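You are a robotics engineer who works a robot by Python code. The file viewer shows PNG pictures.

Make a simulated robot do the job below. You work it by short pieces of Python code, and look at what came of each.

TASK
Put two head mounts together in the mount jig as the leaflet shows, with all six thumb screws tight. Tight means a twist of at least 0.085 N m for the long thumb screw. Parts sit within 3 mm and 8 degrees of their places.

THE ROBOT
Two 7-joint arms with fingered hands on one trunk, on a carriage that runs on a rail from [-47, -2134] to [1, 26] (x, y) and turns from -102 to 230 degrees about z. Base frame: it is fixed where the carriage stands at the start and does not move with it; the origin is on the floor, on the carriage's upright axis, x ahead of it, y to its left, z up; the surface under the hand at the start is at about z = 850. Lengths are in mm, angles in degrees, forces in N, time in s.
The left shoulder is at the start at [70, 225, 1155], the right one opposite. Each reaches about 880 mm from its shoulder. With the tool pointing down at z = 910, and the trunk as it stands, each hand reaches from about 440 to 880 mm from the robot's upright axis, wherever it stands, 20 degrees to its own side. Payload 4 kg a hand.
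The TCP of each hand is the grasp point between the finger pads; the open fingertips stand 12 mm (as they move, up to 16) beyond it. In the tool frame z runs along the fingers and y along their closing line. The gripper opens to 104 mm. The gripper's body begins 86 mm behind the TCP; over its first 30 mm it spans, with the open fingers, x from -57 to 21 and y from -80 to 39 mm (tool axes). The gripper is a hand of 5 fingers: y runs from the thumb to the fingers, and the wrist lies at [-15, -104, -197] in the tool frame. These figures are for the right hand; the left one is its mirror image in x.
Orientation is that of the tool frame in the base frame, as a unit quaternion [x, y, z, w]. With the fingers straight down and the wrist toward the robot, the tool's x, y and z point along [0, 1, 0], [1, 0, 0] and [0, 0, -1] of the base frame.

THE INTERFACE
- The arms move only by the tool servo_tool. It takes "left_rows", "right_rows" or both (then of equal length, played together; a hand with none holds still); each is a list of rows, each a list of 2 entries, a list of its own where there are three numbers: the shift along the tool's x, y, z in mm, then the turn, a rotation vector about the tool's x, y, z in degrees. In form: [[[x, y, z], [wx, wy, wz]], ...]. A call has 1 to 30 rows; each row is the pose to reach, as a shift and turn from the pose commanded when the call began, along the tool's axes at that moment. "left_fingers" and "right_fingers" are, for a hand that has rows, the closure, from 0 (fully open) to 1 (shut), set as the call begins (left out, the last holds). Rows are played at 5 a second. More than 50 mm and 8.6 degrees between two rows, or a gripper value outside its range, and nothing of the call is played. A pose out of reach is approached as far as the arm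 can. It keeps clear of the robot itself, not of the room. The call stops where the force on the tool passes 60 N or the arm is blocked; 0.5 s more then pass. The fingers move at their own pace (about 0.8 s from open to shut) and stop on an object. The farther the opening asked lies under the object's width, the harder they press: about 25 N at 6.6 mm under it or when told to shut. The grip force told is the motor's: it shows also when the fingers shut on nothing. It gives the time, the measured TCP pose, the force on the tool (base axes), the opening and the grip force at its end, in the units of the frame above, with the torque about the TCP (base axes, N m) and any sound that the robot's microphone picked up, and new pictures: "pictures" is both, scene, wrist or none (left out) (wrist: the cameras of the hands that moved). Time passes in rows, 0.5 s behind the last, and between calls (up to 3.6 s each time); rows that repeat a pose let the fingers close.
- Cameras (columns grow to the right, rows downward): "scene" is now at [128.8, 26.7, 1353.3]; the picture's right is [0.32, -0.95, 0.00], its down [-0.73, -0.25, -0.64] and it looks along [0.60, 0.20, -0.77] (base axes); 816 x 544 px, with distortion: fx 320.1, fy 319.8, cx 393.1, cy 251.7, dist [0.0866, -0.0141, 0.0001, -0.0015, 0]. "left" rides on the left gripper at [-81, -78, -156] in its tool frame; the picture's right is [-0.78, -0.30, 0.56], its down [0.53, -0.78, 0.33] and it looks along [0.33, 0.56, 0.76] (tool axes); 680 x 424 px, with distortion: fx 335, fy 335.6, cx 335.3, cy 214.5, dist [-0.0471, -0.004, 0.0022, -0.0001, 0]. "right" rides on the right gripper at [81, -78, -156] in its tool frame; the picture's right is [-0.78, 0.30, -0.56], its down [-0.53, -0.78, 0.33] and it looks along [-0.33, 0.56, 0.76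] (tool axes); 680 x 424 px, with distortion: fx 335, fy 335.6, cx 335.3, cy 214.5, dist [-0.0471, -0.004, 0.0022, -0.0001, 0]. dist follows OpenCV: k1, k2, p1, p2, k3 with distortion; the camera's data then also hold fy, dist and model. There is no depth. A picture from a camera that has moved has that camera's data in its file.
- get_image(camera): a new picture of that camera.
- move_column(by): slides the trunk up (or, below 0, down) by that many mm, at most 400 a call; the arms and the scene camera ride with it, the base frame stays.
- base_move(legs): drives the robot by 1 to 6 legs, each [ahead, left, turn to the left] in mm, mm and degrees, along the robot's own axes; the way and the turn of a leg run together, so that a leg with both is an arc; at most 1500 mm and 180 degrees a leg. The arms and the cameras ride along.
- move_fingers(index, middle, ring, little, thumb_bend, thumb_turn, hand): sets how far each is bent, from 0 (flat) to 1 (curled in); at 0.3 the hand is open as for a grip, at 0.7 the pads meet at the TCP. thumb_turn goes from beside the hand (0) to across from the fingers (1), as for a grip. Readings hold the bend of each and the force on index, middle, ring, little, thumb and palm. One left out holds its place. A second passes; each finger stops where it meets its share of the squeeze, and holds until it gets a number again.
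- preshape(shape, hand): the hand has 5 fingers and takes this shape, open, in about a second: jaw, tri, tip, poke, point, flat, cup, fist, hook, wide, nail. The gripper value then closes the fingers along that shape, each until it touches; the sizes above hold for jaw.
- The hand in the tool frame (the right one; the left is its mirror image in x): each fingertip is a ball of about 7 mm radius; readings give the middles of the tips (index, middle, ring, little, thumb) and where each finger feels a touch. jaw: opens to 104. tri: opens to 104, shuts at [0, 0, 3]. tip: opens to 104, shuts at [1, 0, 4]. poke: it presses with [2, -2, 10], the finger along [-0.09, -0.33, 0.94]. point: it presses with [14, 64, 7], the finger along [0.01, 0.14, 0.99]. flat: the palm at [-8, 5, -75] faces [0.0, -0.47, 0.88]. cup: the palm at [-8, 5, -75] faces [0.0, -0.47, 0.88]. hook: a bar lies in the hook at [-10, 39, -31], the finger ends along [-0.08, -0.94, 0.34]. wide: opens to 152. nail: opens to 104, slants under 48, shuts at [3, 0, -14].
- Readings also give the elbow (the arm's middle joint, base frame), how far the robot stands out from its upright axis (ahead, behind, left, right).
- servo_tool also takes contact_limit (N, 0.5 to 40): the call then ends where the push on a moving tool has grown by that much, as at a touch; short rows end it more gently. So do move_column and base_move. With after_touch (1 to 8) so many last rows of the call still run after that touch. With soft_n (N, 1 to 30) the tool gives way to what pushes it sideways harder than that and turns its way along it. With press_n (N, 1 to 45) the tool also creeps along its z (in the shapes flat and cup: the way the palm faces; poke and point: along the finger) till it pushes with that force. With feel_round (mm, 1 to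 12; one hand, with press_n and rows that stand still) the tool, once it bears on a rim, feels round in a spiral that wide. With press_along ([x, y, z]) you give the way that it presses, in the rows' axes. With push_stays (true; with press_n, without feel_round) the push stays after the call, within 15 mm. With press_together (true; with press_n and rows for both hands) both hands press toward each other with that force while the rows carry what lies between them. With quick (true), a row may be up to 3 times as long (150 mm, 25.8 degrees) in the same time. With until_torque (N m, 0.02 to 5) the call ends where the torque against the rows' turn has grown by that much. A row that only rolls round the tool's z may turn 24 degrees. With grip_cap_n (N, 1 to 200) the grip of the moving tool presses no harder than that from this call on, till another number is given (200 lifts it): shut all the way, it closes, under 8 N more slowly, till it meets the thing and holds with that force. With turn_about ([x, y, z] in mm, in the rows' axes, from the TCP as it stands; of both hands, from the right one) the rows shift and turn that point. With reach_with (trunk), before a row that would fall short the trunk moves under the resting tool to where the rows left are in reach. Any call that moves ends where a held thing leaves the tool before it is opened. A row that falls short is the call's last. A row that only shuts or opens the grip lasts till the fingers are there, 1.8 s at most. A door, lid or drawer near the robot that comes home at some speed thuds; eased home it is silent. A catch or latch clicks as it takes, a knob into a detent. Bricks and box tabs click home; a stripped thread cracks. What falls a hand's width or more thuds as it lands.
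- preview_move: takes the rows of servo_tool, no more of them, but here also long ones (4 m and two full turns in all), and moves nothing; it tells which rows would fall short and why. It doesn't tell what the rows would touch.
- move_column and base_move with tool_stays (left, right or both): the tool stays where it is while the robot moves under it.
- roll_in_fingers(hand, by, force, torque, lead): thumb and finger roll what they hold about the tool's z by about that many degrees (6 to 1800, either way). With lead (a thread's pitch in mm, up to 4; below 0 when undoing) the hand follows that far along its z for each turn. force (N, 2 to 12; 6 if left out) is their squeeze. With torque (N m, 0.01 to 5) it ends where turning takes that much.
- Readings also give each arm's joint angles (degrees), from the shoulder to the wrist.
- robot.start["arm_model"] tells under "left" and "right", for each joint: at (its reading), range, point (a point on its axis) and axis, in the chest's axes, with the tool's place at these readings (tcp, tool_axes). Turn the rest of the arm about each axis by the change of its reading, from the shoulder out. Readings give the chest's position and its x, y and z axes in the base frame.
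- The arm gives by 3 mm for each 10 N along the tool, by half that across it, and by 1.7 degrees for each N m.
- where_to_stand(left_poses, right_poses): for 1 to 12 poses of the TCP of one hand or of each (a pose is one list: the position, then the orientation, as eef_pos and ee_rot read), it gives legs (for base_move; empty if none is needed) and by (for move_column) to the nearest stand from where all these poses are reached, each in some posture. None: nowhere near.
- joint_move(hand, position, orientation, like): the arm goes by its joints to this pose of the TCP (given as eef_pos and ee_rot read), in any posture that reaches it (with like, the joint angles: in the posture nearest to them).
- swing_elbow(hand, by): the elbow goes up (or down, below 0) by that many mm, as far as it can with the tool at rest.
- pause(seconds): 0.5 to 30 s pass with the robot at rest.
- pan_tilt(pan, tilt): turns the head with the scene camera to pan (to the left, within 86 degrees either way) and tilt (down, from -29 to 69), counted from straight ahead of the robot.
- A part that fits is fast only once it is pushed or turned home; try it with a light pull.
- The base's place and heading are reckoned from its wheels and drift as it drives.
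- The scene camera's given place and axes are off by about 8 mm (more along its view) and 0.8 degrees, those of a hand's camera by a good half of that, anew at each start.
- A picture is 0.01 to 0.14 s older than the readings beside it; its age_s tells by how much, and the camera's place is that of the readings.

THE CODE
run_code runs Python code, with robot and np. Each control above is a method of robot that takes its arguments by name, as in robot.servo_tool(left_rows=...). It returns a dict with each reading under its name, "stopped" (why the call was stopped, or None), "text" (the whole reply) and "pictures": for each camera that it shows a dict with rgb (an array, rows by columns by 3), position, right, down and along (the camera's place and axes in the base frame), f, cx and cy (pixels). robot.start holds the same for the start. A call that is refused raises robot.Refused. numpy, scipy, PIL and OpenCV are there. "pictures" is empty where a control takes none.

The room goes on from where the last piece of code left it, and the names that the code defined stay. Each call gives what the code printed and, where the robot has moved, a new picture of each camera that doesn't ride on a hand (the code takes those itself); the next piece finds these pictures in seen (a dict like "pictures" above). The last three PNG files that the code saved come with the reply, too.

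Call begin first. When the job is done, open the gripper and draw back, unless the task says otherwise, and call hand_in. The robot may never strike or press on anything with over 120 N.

Request:
begin()

```text
The code runs in /workdir/runs/start0.
time: 0.0
left_eef_pos: [503.6, 371.4, 1134.2]
left_ee_rot: [0.707, 0.707, 0.0, -0.001]
left_wrist_force: [-0.8, -0.2, 0.1]
left_wrist_torque: [0.02, -0.02, -0.03]
left_opening: 103.8
left_grip_force: 0.0
left_shape: jaw
left_bend: [0.3, 0.3, 0.3, 0.3, 0.3, 0.97]
left_finger forces: [0.0, 0.0, 0.1, 0.0, 0.0, 0.0]
left_fingertips: [[-6.5, 57.9, 3.3], [11.1, 58.7, 4.0], [27.6, 60.3, -0.7], [42.8, 57.0, -18.3], [-0.3, -58.3, 1.9]]
left_joint angles: [62.5, 60.7, -18.8, 111.2, 68.0, -107.7, 29.0]
left_elbow: [230.8, 517.8, 1092.9]
right_eef_pos: [545.2, -132.2, 1157.3]
right_ee_rot: [0.707, 0.707, 0.0, 0.0]
right_wrist_force: [0.8, -0.5, 0.0]
right_wrist_torque: [-0.02, 0.02, -0.01]
right_opening: 103.2
right_grip_force: 0.0
right_shape: jaw
right_bend: [0.3, 0.3, 0.3, 0.3, 0.3, 0.97]
right_finger forces: [0.0, 0.1, 0.0, 0.0, 0.0, 0.0]
right_fingertips: [[5.7, 57.9, 3.0], [-10.7, 59.3, 4.3], [-27.4, 59.9, -0.3], [-42.9, 57.1, -18.6], [0.2, -59.0, 1.4]]
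right_joint angles: [96.3, 35.9, -61.7, 106.3, -111.6, 104.7, -118.7]
right_elbow: [353.1, -411.2, 1197.5]
trunk travel left (down, up): [-650.0, 290.0]
robot x, y, heading: [3.7, 1.7, -0.0]
stands out: [621.0, 228.0, 598.0, 2356.0]
chest position: [1.3, 0.8, 1155.5]
chest axes: [[1.0, 0.0, 0.0], [0.0, 1.0, 0.0], [0.0, 0.0, 1.0]]
head pan, tilt: [18.7, 50.6]
at 0 s; pictures: scene
```

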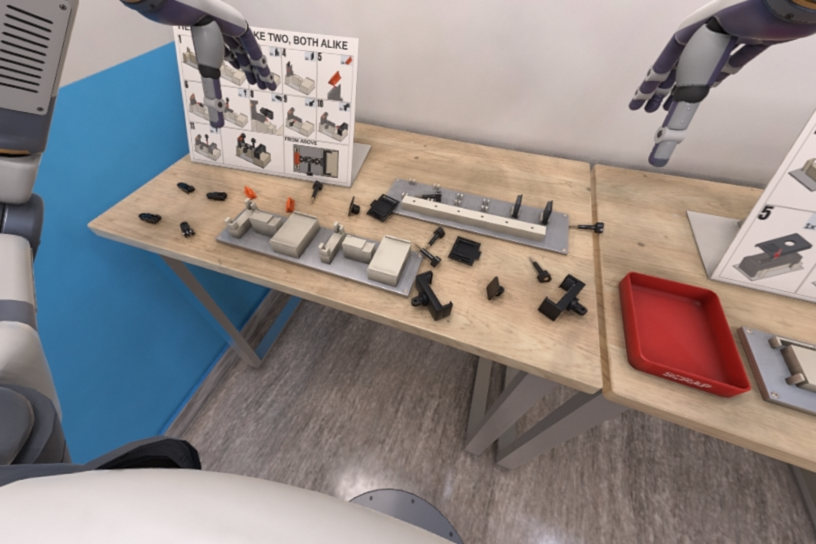

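```python
import numpy as np, cv2, json
from PIL import Image
print(robot.start.keys())
print(robot.start['arm_model'])
for c in ['scene','left','right']:
    r=robot.get_image(camera=c)
    print(r.keys())
    p=r['pictures'][c]
    print({k:v for k,v in p.items() if k!='rgb'})
    Image.fromarray(p['rgb']).resize((p['rgb'].shape[1]*2,p['rgb'].shape[0]*2),Image.LANCZOS).save(f'{c}.png')
```

```text
dict_keys(['stopped', 'text', 'time', 'left_eef_pos', 'left_ee_rot', 'left_wrist_force', 'left_wrist_torque', 'left_opening', 'left_grip_force', 'left_shape', 'left_bend', 'left_finger forces', 'left_fingertips', 'left_joint angles', 'left_elbow', 'right_eef_pos', 'right_ee_rot', 'right_wrist_force', 'right_wrist_torque', 'right_opening', 'right_grip_force', 'right_shape', 'right_bend', 'right_finger forces', 'right_fingertips', 'right_joint angles', 'right_elbow', 'trunk travel left (down, up)', 'robot x, y, heading', 'stands out', 'chest position', 'chest axes', 'head pan, tilt', 'pictures', 'arm_model'])
{'left': {'at': [62.49, 60.66, -18.76, 111.23, 68.01, -107.69, 29.04], 'range': [[-66.0, 170.0], [-23.0, 147.0], [-147.0, 147.0], [2.0, 144.0], [-164.0, 164.0], [-115.0, 115.0], [-172.0, 172.0]], 'point': [[70.0, 155.0, 0.0], [70.0, 225.0, 0.0], [114.3, 313.9, -23.1], [231.4, 518.2, -62.7], [293.9, 486.0, 14.4], [398.8, 385.3, 176.3], [431.9, 385.4, 132.4]], 'axis': [[0.0, -1.0, 0.0], [0.4619, 0.0, 0.8869], [-0.4346, -0.8717, 0.2263], [0.5835, -0.4639, -0.6665], [-0.4822, 0.4625, -0.744], [-0.3875, -0.8743, -0.2924], [-0.602, -0.0002, 0.7985]], 'slides': [False, False, False, False, False, False, False], 'tcp': [503.3, 370.4, -20.9], 'tool_axes': [[-0.0001, 1.0, 0.0002], [1.0, 0.0001, 0.0003], [0.0003, 0.0002, -1.0]]}, 'right': {'at': [96.32, 35.94, -61.66, 106.27, -111.6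, 104.75, -118.66], 'range': [[-66.0, 170.0], [-23.0, 147.0], [-147.0, 147.0], [2.0, 144.0], [-164.0, 164.0], [-115.0, 115.0], [-172.0, 172.0]], 'point': [[70.0, -155.0, 0.0], [70.0, -225.0, 0.0], [152.0, -284.9, 9.1], [352.8, -410.3, 40.9], [393.1, -330.7, 95.0], [440.4, -146.1, 200.0], [473.5, -146.1, 156.0]], 'axis': [[0.0, -1.0, 0.0], [0.1101, 0.0, -0.9939], [0.8047, -0.587, 0.0891], [-0.3738, -0.3843, 0.8441], [0.2173, 0.8485, 0.4826], [-0.7007, 0.4798, -0.528], [0.6018, 0.0, -0.7987]], 'slides': [False, False, False, False, False, False, False], 'tcp': [544.8, -131.1, 2.7], 'tool_axes': [[0.0002, 1.0, 0.0002], [1.0, -0.0002, 0.0], [0.0, 0.0002, -1.0]]}}
dict_keys(['stopped', 'text', 'taken', 'pictures'])
{'position': array([ 128.8,   26.7, 1353.3]), 'right': array([ 0.3206, -0.9472,  0.    ]), 'down': array([-0.7315, -0.2476, -0.6353]), 'along': array([ 0.6017,  0.2037, -0.7723]), 'f': 320.1, 'cx': 393.1, 'cy': 251.7, 'fy': 319.8, 'dist': array([ 0.0866, -0.0141,  0.0001, -0.0015,  0.    ]), 'model': 'radial', 'age_s': 0.047}
dict_keys(['stopped', 'text', 'taken', 'pictures'])
{'position': array([ 425.6,  288. , 1289.2]), 'right': array([-0.2966, -0.7757, -0.557 ]), 'down': array([-0.7765,  0.5355, -0.3321]), 'along': array([ 0.5559,  0.334 , -0.7611]), 'f': 335.0, 'cx': 335.3, 'cy': 214.5, 'fy': 335.6, 'dist': array([-0.0471, -0.004 ,  0.0022, -0.0001,  0.    ]), 'model': 'radial', 'age_s': 0.024}
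dict_keys(['stopped', 'text', 'taken', 'pictures'])
{'position': array([ 466.6,  -51.5, 1313.4]), 'right': array([ 0.2961, -0.7758,  0.5572]), 'down': array([-0.777, -0.535, -0.332]), 'along': array([ 0.5556, -0.3346, -0.7611]), 'f': 335.0, 'cx': 335.3, 'cy': 214.5, 'fy': 335.6, 'dist': array([-0.0471, -0.004 ,  0.0022, -0.0001,  0.    ]), 'model': 'radial', 'age_s': 0.042}
at 0 s; pictures: scene.png, left.png, right.png
```

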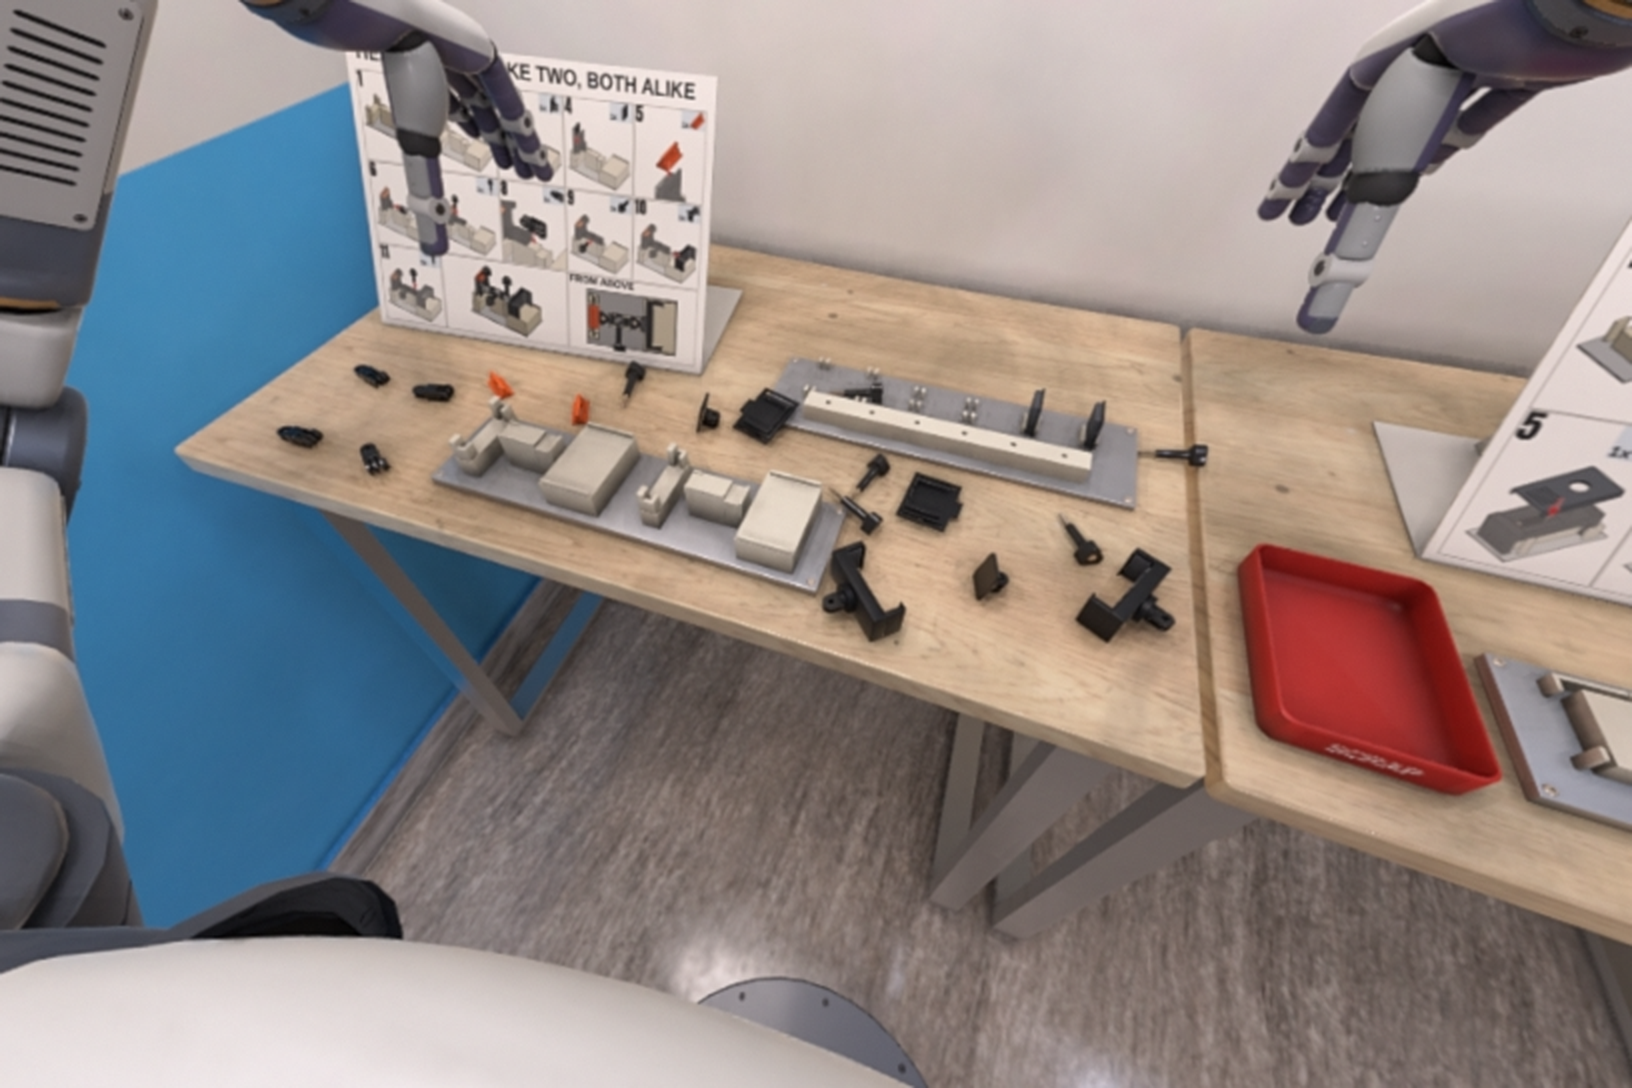

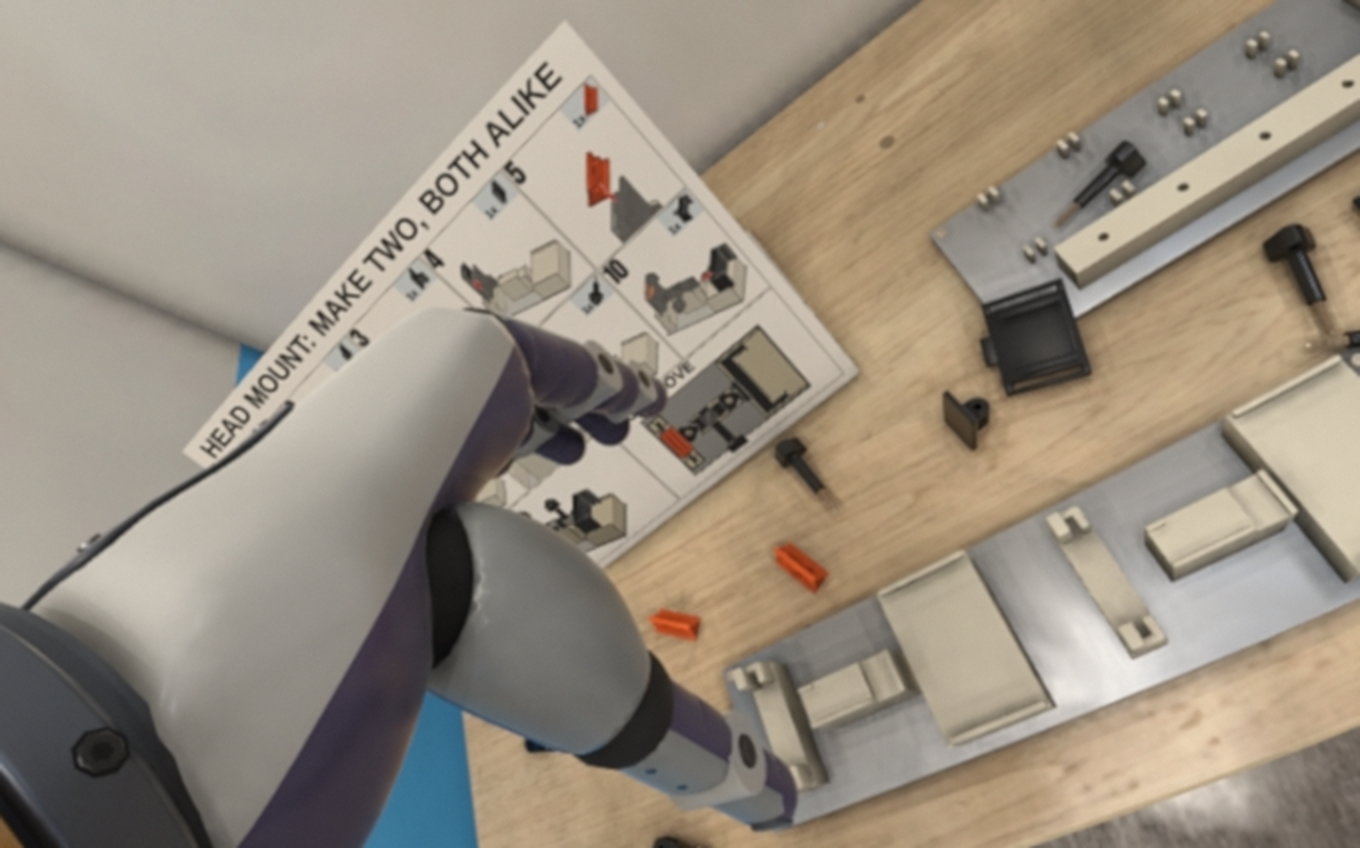

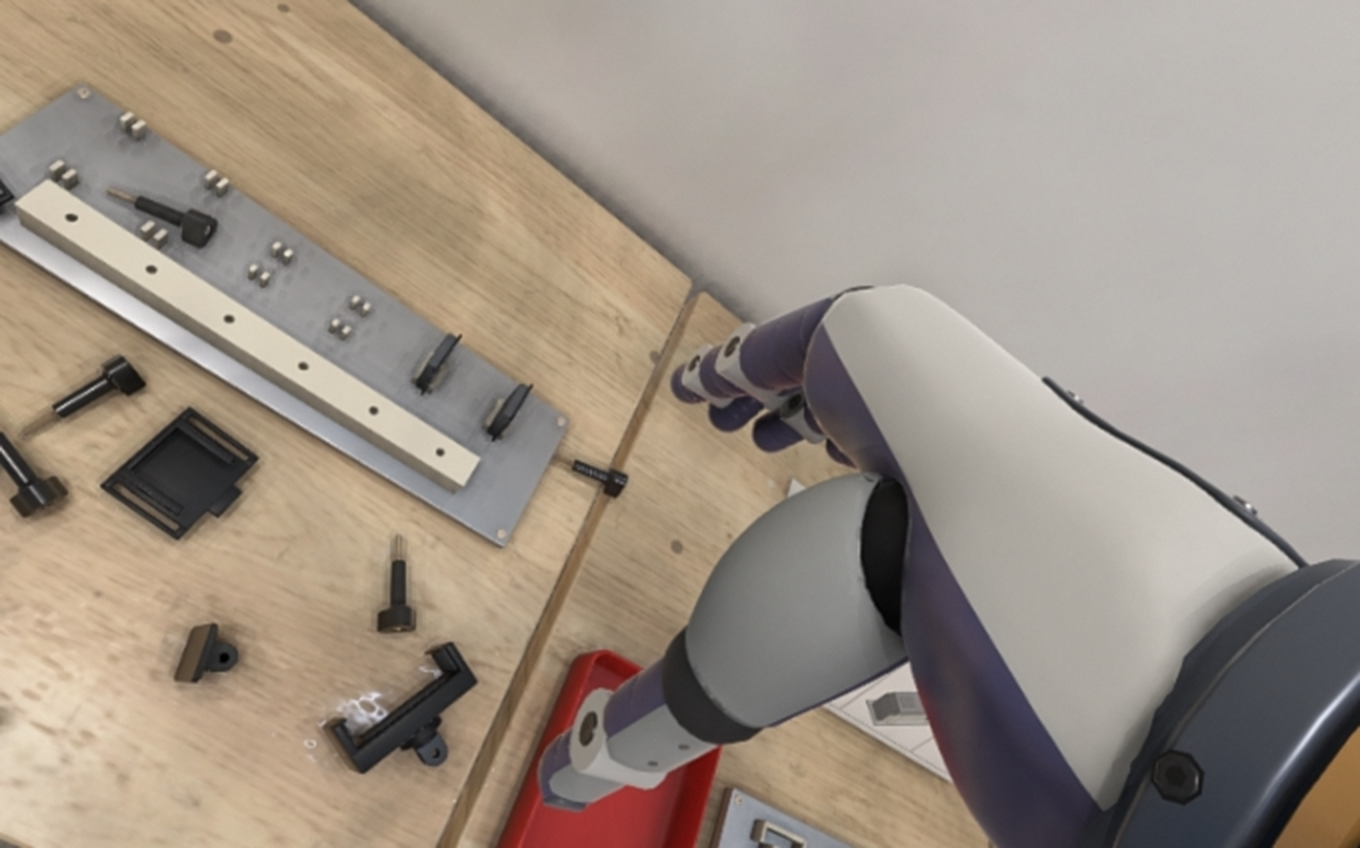

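```python
lib = r'''
import numpy as np, cv2, json, pickle, os
from PIL import Image, ImageDraw
from scipy.spatial.transform import Rotation as Rot, Slerp
np.set_printoptions(precision=2, suppress=True, linewidth=160)
def Kof(p):
    return np.array([[p['f'],0,p['cx']],[0,p['fy'],p['cy']],[0,0,1.]])
def Rof(p):
    R=np.array([p['right'],p['down'],p['along']]).T
    u,s,vt=np.linalg.svd(R); return u@vt
def ray(p,uv):
    uv=np.array(uv,float).reshape(-1,1,2)
    n=cv2.undistortPointsIter(uv,Kof(p),np.array(p['dist'],float),None,None,(cv2.TERM_CRITERIA_COUNT|cv2.TERM_CRITERIA_EPS,50,1e-9)).reshape(-1,2)
    d=np.c_[n,np.ones(len(n))]@Rof(p).T
    return d/np.linalg.norm(d,axis=1)[:,None]
def onz(p,uv,z=850):
    d=ray(p,uv); o=np.array(p['position'])
    r=o+d*((z-o[2])/d[:,2])[:,None]
    return r[0] if np.array(uv).ndim==1 else r
def proj(p,X):
    X=np.array(X,float); one=X.ndim==1
    Xc=(X.reshape(-1,3)-p['position'])@Rof(p)
    x=Xc[:,0]/Xc[:,2]; y=Xc[:,1]/Xc[:,2]
    k1,k2,p1,p2,k3=p['dist']; r2=x*x+y*y
    f=1+k1*r2+k2*r2*r2+k3*r2**3
    xd=x*f+2*p1*x*y+p2*(r2+2*x*x); yd=y*f+p1*(r2+2*y*y)+2*p2*x*y
    uv=np.c_[p['f']*xd+p['cx'],p['fy']*yd+p['cy']]
    bad=(Xc[:,2]<=1)|(r2>3.0)
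    uv[bad]=-1e4
    return uv[0] if one else uv
def tri(obs):
    A=np.zeros((3,3)); b=np.zeros(3)
    for p,uv in obs:
        d=ray(p,uv)[0]; M=np.eye(3)-np.outer(d,d); A+=M; b+=M@np.array(p['position'])
    X=np.linalg.solve(A,b)
    return X,[float(np.linalg.norm(proj(p,X)-uv)) for p,uv in obs]
def rect(p,o,ex,ey,w,h,s,interp=cv2.INTER_CUBIC):
    # plane image: origin o (top-left), ex right, ey down, size w,h mm, s px/mm
    W,H=int(w*s),int(h*s)
    u,v=np.meshgrid((np.arange(W))/s,(np.arange(H))/s)
    X=np.array(o,float)+u[...,None]*np.array(ex,float)+v[...,None]*np.array(ey,float)
    uv=proj(p,X.reshape(-1,3)).reshape(H,W,2).astype(np.float32)
    return cv2.remap(p['rgb'],uv[...,0],uv[...,1],interp)
def gam(im,g):
    return (255*(im/255.)**g).astype(np.uint8) if g!=1 else im
def top(p,x0,x1,y0,y1,z=850,s=4,grid=20,name=None,g=1):
    # view from above: up=+x, left=+y
    im=gam(rect(p,[x1,y1,z],[0,-1,0],[-1,0,0],y1-y0,x1-x0,s),g).copy()
    if grid:
        ov=im.copy()
        for x in range(int(np.ceil(x0/grid))*grid,int(x1)+1,grid):
            v=int(round((x1-x)*s)); cv2.line(ov,(0,v),(im.shape[1],v),(0,255,255),1)
            cv2.putText(im,str(x),(2,v-2),0,0.45,(0,0,255),1,cv2.LINE_AA);cv2.putText(ov,str(x),(2,v-2),0,0.45,(0,0,255),1,cv2.LINE_AA)
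        for y in range(int(np.ceil(y0/grid))*grid,int(y1)+1,grid):
            u=int(round((y1-y)*s)); cv2.line(ov,(u,0),(u,im.shape[0]),(0,255,255),1)
            cv2.putText(im,str(y),(u+2,12),0,0.45,(0,0,255),1,cv2.LINE_AA);cv2.putText(ov,str(y),(u+2,12),0,0.45,(0,0,255),1,cv2.LINE_AA)
        im=cv2.addWeighted(im,0.72,ov,0.28,0)
    if name: Image.fromarray(im).save(name)
    return im
def crop(p,u0,v0,u1,v1,s=4,name=None,g=1,grid=0,pts=None):
    rgb=p['rgb'] if isinstance(p,dict) else p
    M=np.array([[s,0,-u0*s],[0,s,-v0*s]],float)
    im=gam(cv2.warpAffine(rgb,M,(int((u1-u0)*s),int((v1-v0)*s)),flags=cv2.INTER_CUBIC),g).copy()
    if grid:
        for u in range(int(np.ceil(u0/grid))*grid,int(u1),grid):
            x=int((u-u0)*s); cv2.line(im,(x,0),(x,8),(255,255,0),1); cv2.putText(im,str(u),(x+2,20),0,0.4,(255,255,0),1,cv2.LINE_AA)
        for v in range(int(np.ceil(v0/grid))*grid,int(v1),grid):
            y=int((v-v0)*s); cv2.line(im,(0,y),(8,y),(255,255,0),1); cv2.putText(im,str(v),(10,y+4),0,0.4,(255,255,0),1,cv2.LINE_AA)
    if pts is not None:
        for q in np.array(pts).reshape(-1,2):
            cv2.drawMarker(im,(int(round((q[0]-u0)*s)),int(round((q[1]-v0)*s))),(0,255,0),cv2.MARKER_CROSS,9,1)
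    if name: Image.fromarray(im).save(name)
    return im
def show(p,name,s=2,g=1,pts=None):
    h,w=p['rgb'].shape[:2]
    return crop(p,0,0,w,h,s,name,g,grid=50,pts=pts)
'''
open('lib0.py','w').write(lib); exec(lib)
S0=robot.get_image(camera='scene')['pictures']['scene']
L0=robot.get_image(camera='left')['pictures']['left']
R0=robot.get_image(camera='right')['pictures']['right']
print(onz(S0,[[191,160],[350,186],[370,144],[88,225],[603,392],[594,163]]))
print(tri([(S0,[358,38]),(L0,[283,10])]))
print(tri([(S0,[350,186]),(L0,[429,186])]))
top(S0,380,900,-250,800,s=1.5,grid=50,name='a.png')
```

```text
[[ 642.51  741.89  850.  ]
 [ 683.66  325.2   850.  ]
 [ 867.69  344.39  850.  ]
 [ 388.14  772.97  850.  ]
 [ 368.94 -213.76  850.  ]
 [ 959.23 -228.9   850.  ]]
(array([ 821.85,  333.92, 1116.03]), [2.2729176918043326, 3.755483972523428])
(array([690.13, 325.1 , 847.55]), [1.4416042205155015, 2.3943786490900716])
at 0 s; pictures: a.png
```

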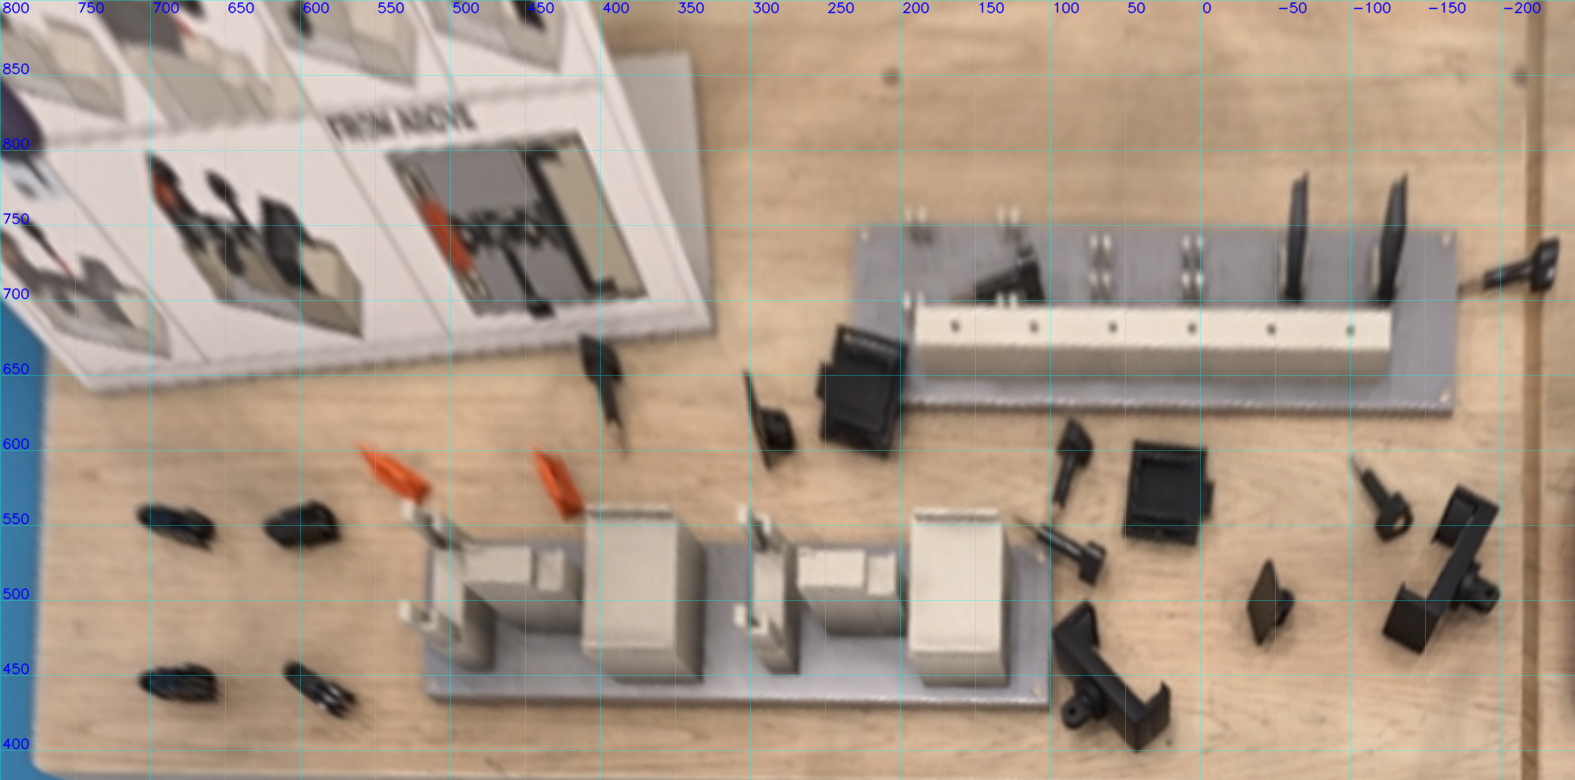

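```python
lib1 = r'''
ST={}
LOG=[]
def upd(r):
    for k,v in r.items():
        if k not in('pictures',): ST[k]=v
    return r
def pose(h):
    return np.array(ST[h+'_eef_pos'],float), Rot.from_quat(ST[h+'_ee_rot']).as_matrix()
RD=np.array([[0,1,0],[1,0,0],[0,0,-1.]]).T
def Rz(a): return Rot.from_euler('z',a,degrees=True).as_matrix()
def Rx(a): return Rot.from_euler('x',a,degrees=True).as_matrix()
def Ry(a): return Rot.from_euler('y',a,degrees=True).as_matrix()
def Rax(ax,a):
    ax=np.array(ax,float); return Rot.from_rotvec(ax/np.linalg.norm(ax)*np.radians(a)).as_matrix()
def unit(v):
    v=np.array(v,float); return v/np.linalg.norm(v)
def quat(R): return [float(x) for x in Rot.from_matrix(R).as_quat()]
def ang(Ra,Rb): return np.degrees(Rot.from_matrix(Ra.T@Rb).magnitude())
def row(p0,R0,p,R):
    return [[float(x) for x in R0.T@(np.array(p,float)-p0)],[float(x) for x in Rot.from_matrix(R0.T@R).as_rotvec(degrees=True)]]
def interp(p0,R0,p1,R1,step=35,astep=7,about=None):
    p1=np.array(p1,float)
    n=max(1,int(np.ceil(max(np.linalg.norm(p1-p0)/step,ang(R0,R1)/astep)-1e-6)))
    rv=Rot.from_matrix(R0.T@R1).as_rotvec()
    out=[]
    a=np.zeros(3) if about is None else np.array(about,float)
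    q0=p0+R0@a; q1=p1+R1@a
    for i in range(1,n+1):
        t=i/n; R=R0@Rot.from_rotvec(rv*t).as_matrix()
        out.append((q0+(q1-q0)*t-R@a,R))
    return out
def brief(r,h=None):
    s='t=%.1f stop=%s'%(r.get('time',-1),r.get('stopped'))
    for k in ([h] if h else ['left','right']):
        if k+'_eef_pos' in r:
            s+=' | %s p=%s F=%s T=%s open=%.1f grip=%.1f ff=%s'%(k,np.round(r[k+'_eef_pos'],1).tolist(),list(r[k+'_wrist_force']),list(r[k+'_wrist_torque']),r[k+'_opening'],r[k+'_grip_force'],list(r[k+'_finger forces']))
    known=('time','left_','right_','trunk travel','robot x','stands out','chest','head pan')
    extra=[l for l in r['text'].split('\n') if l and not l.startswith(known)]
    if extra: s+='\n   '+'\n   '.join(extra)
    print(s.replace('np.float64',''))
def play(h,poses,fingers=None,quiet=False,**kw):
    p0,R0=pose(h)
    r=None
    i=0
    while i<len(poses):
        ch=poses[i:i+30]
        rows=[row(p0,R0,p,R) for p,R in ch]
        a={h+'_rows':rows}
        if fingers is not None and i==0: a[h+'_fingers']=fingers
        r=upd(robot.servo_tool(**a,**kw))
        if r['stopped']: break
        p0,R0=ch[-1]; p0=np.array(p0,float)
        i+=30
    if not quiet or r['stopped']: brief(r,h)
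    return r
def go(h,p=None,R=None,step=35,astep=7,hold=0,about=None,**kw):
    p0,R0=pose(h)
    p=p0 if p is None else np.array(p,float); R=R0 if R is None else R
    ps=interp(p0,R0,p,R,step,astep,about); ps+= [ps[-1]]*hold
    r=play(h,ps,**kw)
    p1,R1=pose(h)
    if np.linalg.norm(p1-p)>3 or ang(R1,R)>2: print('  OFF target by',np.round(p1-p,1),round(ang(R1,R),1))
    return r
def path(h,wps,step=35,astep=7,**kw):
    p0,R0=pose(h); ps=[]
    for p,R in wps:
        p=p0 if p is None else np.array(p,float); R=R0 if R is None else R
        ps+=interp(p0,R0,p,R,step,astep); p0,R0=p,R
    r=play(h,ps,**kw)
    p1,R1=pose(h)
    if np.linalg.norm(p1-p0)>3 or ang(R1,R0)>2: print('  OFF target by',np.round(p1-p0,1),round(ang(R1,R0),1))
    return r
def rel(h,d,step=20,hold=0,**kw):
    # shift in base axes from the commanded pose
    p0,R0=pose(h); d=np.array(d,float)
    n=max(1,int(np.ceil(np.linalg.norm(d)/step-1e-6)))
    ps=[(p0+d*i/n,R0) for i in range(1,n+1)]; ps+=[ps[-1]]*hold
    return play(h,ps,**kw)
def prev(h,wps):
    p0,R0=pose(h)
    r=robot.preview_move(**{h+'_rows':[row(p0,R0,p,R) for p,R in wps]})
    print(r['text']); return r
PICS=[]
def pic(c):
    p=dict(robot.get_image(camera=c)['pictures'][c]); p['cam']=c
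    p['st']={k:v for k,v in ST.items() if k!='text'}
    p['id']=len(PICS); PICS.append(p)
    pickle.dump(p,open('pic%04d.pkl'%p['id'],'wb'))
    return p
CAMP={'left':np.array([-81,-78,-156.]),'right':np.array([81,-78,-156.])}
CAMR={}
def campose(h,cpos,target,up=(0,0,1),roll=0,px=None):
    # tool pose so that the camera at cpos sees target at pixel px (default centre)
    a=unit(np.array(target,float)-cpos); r=unit(np.cross(a,up)); d=np.cross(a,r)
    Rc=np.array([r,d,a]).T@Rz(roll)
    if px is not None:
        v=unit([(px[0]-335.3)/335,(px[1]-214.5)/335,1]); ax=np.cross(v,[0,0,1.])
        if np.linalg.norm(ax)>1e-6: Rc=Rc@Rax(ax,np.degrees(np.arccos(v[2])))
    R=Rc@CAMR[h].T
    return np.array(cpos,float)-R@CAMP[h],R
'''
open('lib1.py','w').write(lib1); exec(lib1)
upd(robot.start)
for h,p in (('left',L0),('right',R0)):
    p0,Rt=pose(h); CAMR[h]=Rt.T@Rof(p); CAMP[h]=Rt.T@(p['position']-p0); print(CAMP[h],CAMR[h])
for roll in (0,-30,30):
    P,R=campose('left',np.array([480,560,1130.]),[730,520,985],roll=roll,px=(420,190))
    print(roll,P,R, 'wrist',P+R@[15,-104,-197])
    prev('left',[(P,R)])
```

```text
[ -83.18  -78.22 -155.01] [[-0.78  0.53  0.33]
 [-0.3  -0.78  0.56]
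 [ 0.56  0.33  0.76]]
[  80.7  -78.6 -156.1] [[-0.78 -0.53 -0.33]
 [ 0.3  -0.78  0.56]
 [-0.56  0.33  0.76]]
0 [617.83 585.94 998.11] [[-0.06  0.88  0.48]
 [ 0.85  0.3  -0.44]
 [-0.52  0.38 -0.76]] wrist [ 431.61  654.16 1100.68]
every row is in reach
left fingertips at the last pose, as now bent (base frame): [[670.0, 595.0, 1021.0], [671.0, 610.0, 1012.0], [669.0, 626.0, 1006.0], [656.0, 646.0, 1012.0], [567.0, 566.0, 974.0]]
-30 [604.55 556.9  983.23] [[-0.29  0.77  0.57]
 [ 0.49  0.63 -0.6 ]
 [-0.82  0.11 -0.56]] wrist [ 408.12  617.69 1070.23]
every row is in reach
left fingertips at the last pose, as now bent (base frame): [[653.0, 587.0, 993.0], [649.0, 596.0, 978.0], [643.0, 607.0, 967.0], [625.0, 624.0, 965.0], [560.0, 518.0, 975.0]]
30 [ 635.52  601.42 1024.35] [[ 0.21  0.87  0.46]
 [ 0.97 -0.13 -0.19]
 [-0.1   0.48 -0.87]] wrist [ 458.93  666.86 1144.28]
every row is in reach
left fingertips at the last pose, as now bent (base frame): [[686.0, 586.0, 1050.0], [691.0, 602.0, 1048.0], [693.0, 620.0, 1050.0], [685.0, 638.0, 1064.0], [585.0, 608.0, 994.0]]
at 0 s; pictures: scene
```

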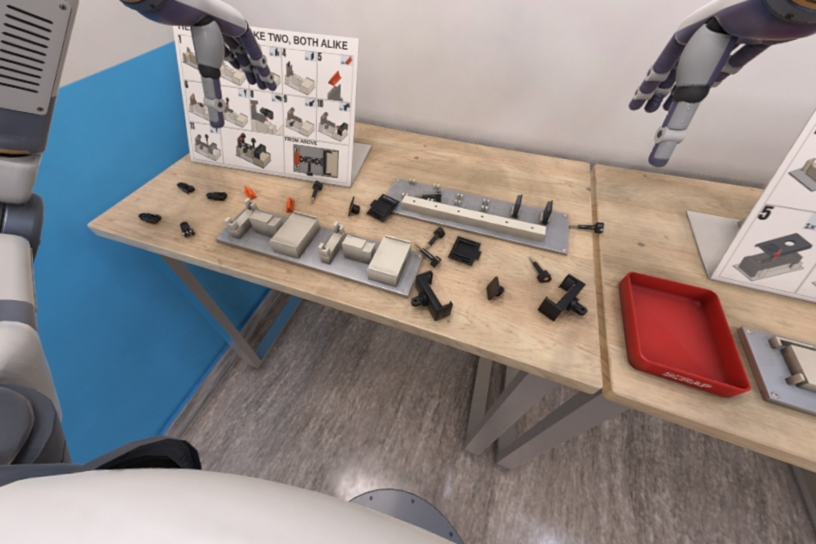

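```python
r=upd(robot.preshape(shape='fist',hand='left')); brief(r,'left')
P,R=campose('left',np.array([450,560,1150.]),[730,520,985],roll=0,px=(420,190))
go('left',P,R)
p=pic('left'); show(p,'a.png'); A1=p
```

```text
t=1.6 stop=None | left p=[503.4, 371.4, 1134.3] F=[0.1, -0.2, -0.4] T=[-0.02, 0.02, 0.02] open=0.0 grip=0.0 ff=[0.1, 0.0, 0.0, 0.0, 0.0, 0.1]
t=3.8 stop=None | left p=[586.7, 589.5, 1017.2] F=[0.1, -0.2, 0.9] T=[0.0, 0.0, 0.04] open=0.0 grip=0.0 ff=[0.0, 0.0, 0.1, 0.1, 0.1, 0.1]
   left joints allow a turn about the tool's z of: [70.0, -150.0]
at 4 s; pictures: scene, a.png
```

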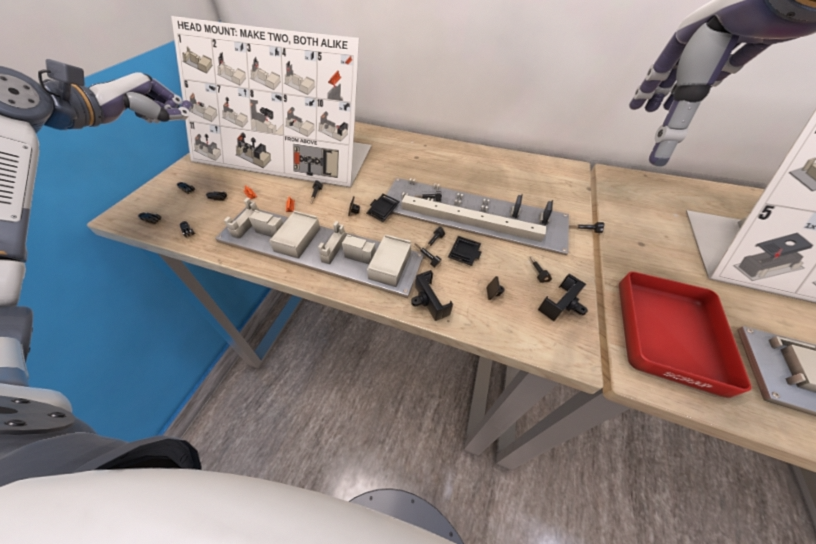

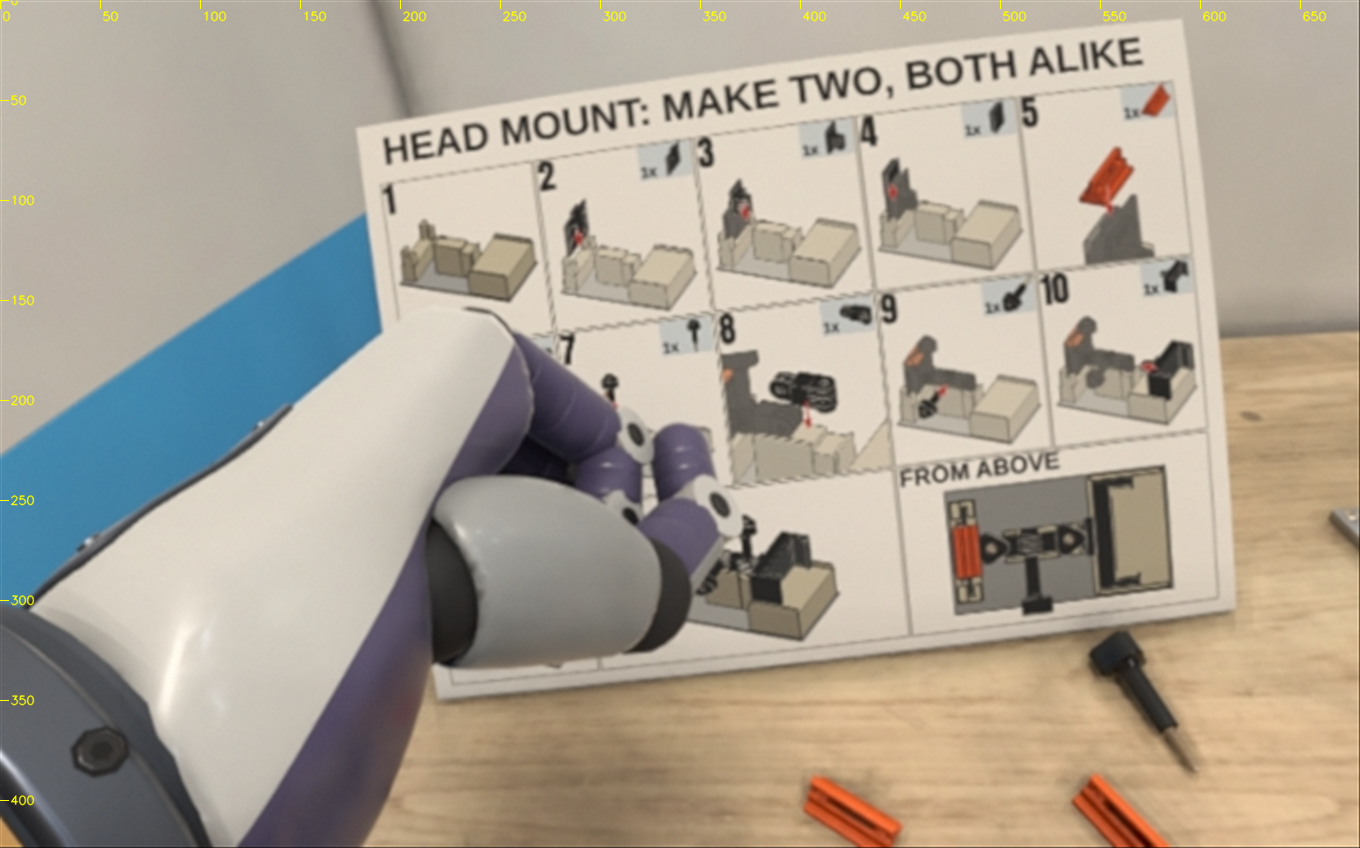

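```python
S1=seen['scene']
C={}
for n,a,b in (('TL',(178.5,64),(171,15)),('TR',(591,9.5),(359,38)),('BR',(618,304),(350,186)),('BL',(219,350),(191,160))):
    C[n],e=tri([(A1,a),(S1,b)]); print(n,C[n],e)
print(tri([(A1,(591,9.5)),(L0,(283,10))]),tri([(A1,(618,304)),(L0,(429,186))]),tri([(A1,(178.5,64)),(L0,(92,225))]))
ex=unit(C['TR']-C['TL']+C['BR']-C['BL']); ey=unit(C['BL']-C['TL']+C['BR']-C['TR']); ey=unit(ey-ex*(ex@ey)); nL=np.cross(ey,ex)
print(ex,ey,nL,np.linalg.norm(C['TR']-C['TL']),np.linalg.norm(C['BL']-C['TL']))
```

```text
TL [ 777.09  739.39 1114.15] [1.0647172043845465, 0.6444622656142399]
TR [ 832.53  338.4  1110.63] [2.88581653836853, 1.6891318037975434]
BR [685.1  323.99 853.08] [3.981229302917702, 1.662986231952127]
BL [647.39 741.55 850.06] [4.9589381795023515, 1.919308832098045]
(array([ 839.84,  335.04, 1112.45]), [0.13238066212608388, 0.11841806513844998]) (array([689.  , 322.35, 854.55]), [0.02211884912096996, 0.014217014521378643]) (array([ 802.15,  753.01, 1111.9 ]), [0.5760266049340317, 0.3968976278055555])
[ 0.11 -0.99 -0.  ] [-0.47 -0.05 -0.88] [-0.88 -0.1   0.47] 404.8211719152512 294.23733572318827
at 4 s; pictures: none, as the robot has not moved
```

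```python
LTL=np.array([798,755,1112.]); Lex=unit([41,-420,0]); Ley=unit(np.array([648,742,853.])-LTL); Ley=unit(Ley-Lex*(Lex@Ley)); Ln=np.cross(Ley,Lex)
print(Ln)
def Lpt(u,v): return LTL+u*Lex+v*Ley
def box(h,lo,hi):
    pts=np.array([[x,y,z] for x in (lo[0],hi[0]) for y in (lo[1],hi[1]) for z in (lo[2],hi[2])],float)
    if h=='left': pts[:,0]*=-1
    return pts
def leafpose(u,v,d=195,px=(500,130),tilt=10,roll=0):
    T=Lpt(u,v); n=Rax(Lex,-tilt)@Ln
    if n[2]<Ln[2]: n=Rax(Lex,tilt)@Ln
    P,R=campose('left',T+n*d,T,roll=roll,px=px)
    B=P+box('left',[-58,-52,-129],[28,41,-12])@R.T
    return P,R,((B-LTL)@Ln).min(),B[:,2].min()
for u,v in ((130,80),(290,80),(90,160),(250,160),(350,160),(110,245),(330,245)):
    P,R,c,z=leafpose(u,v); print(u,v,P,round(c),round(z),P+R@[15,-104,-197])
```

```text
[-0.86 -0.08  0.5 ]
130 80 [ 684.92  694.68 1008.94] 26 994 [ 534.46  673.07 1172.48]
290 80 [ 700.47  535.44 1008.94] 26 994 [ 550.01  513.83 1172.48]
90 160 [641.02 730.59 939.78] 26 924 [ 490.56  708.98 1103.32]
250 160 [656.57 571.35 939.78] 26 924 [ 506.11  549.73 1103.32]
350 160 [666.28 471.82 939.78] 26 924 [ 515.82  450.21 1103.32]
110 245 [600.45 706.53 866.29] 26 851 [ 449.99  684.92 1029.83]
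330 245 [621.82 487.57 866.29] 26 851 [ 471.37  465.96 1029.83]
at 4 s; pictures: none, as the robot has not moved
```

```python
LP=[]
for u,v in ((300,85),(130,85),(90,155),(270,155)):
    P,R,c,z=leafpose(u,v,d=200)
    go('left',P,R,quiet=True); LP.append(pic('left'))
def lrect(p,u0,v0,w,h,s=6): return rect(p,Lpt(u0,v0),Lex,Ley,w,h,s)
Image.fromarray(lrect(LP[0],160,15,260,125)).save('a.png')
Image.fromarray(lrect(LP[1],0,15,260,125)).save('b.png')
Image.fromarray(lrect(LP[2],0,100,260,125)).save('c.png')
```

```text
OFF target by [-2.3 -2.1  0.6] 0.5
  OFF target by [-2.6  1.6 -2.6] 0.5
at 9 s; pictures: scene, a.png, b.png, c.png
```

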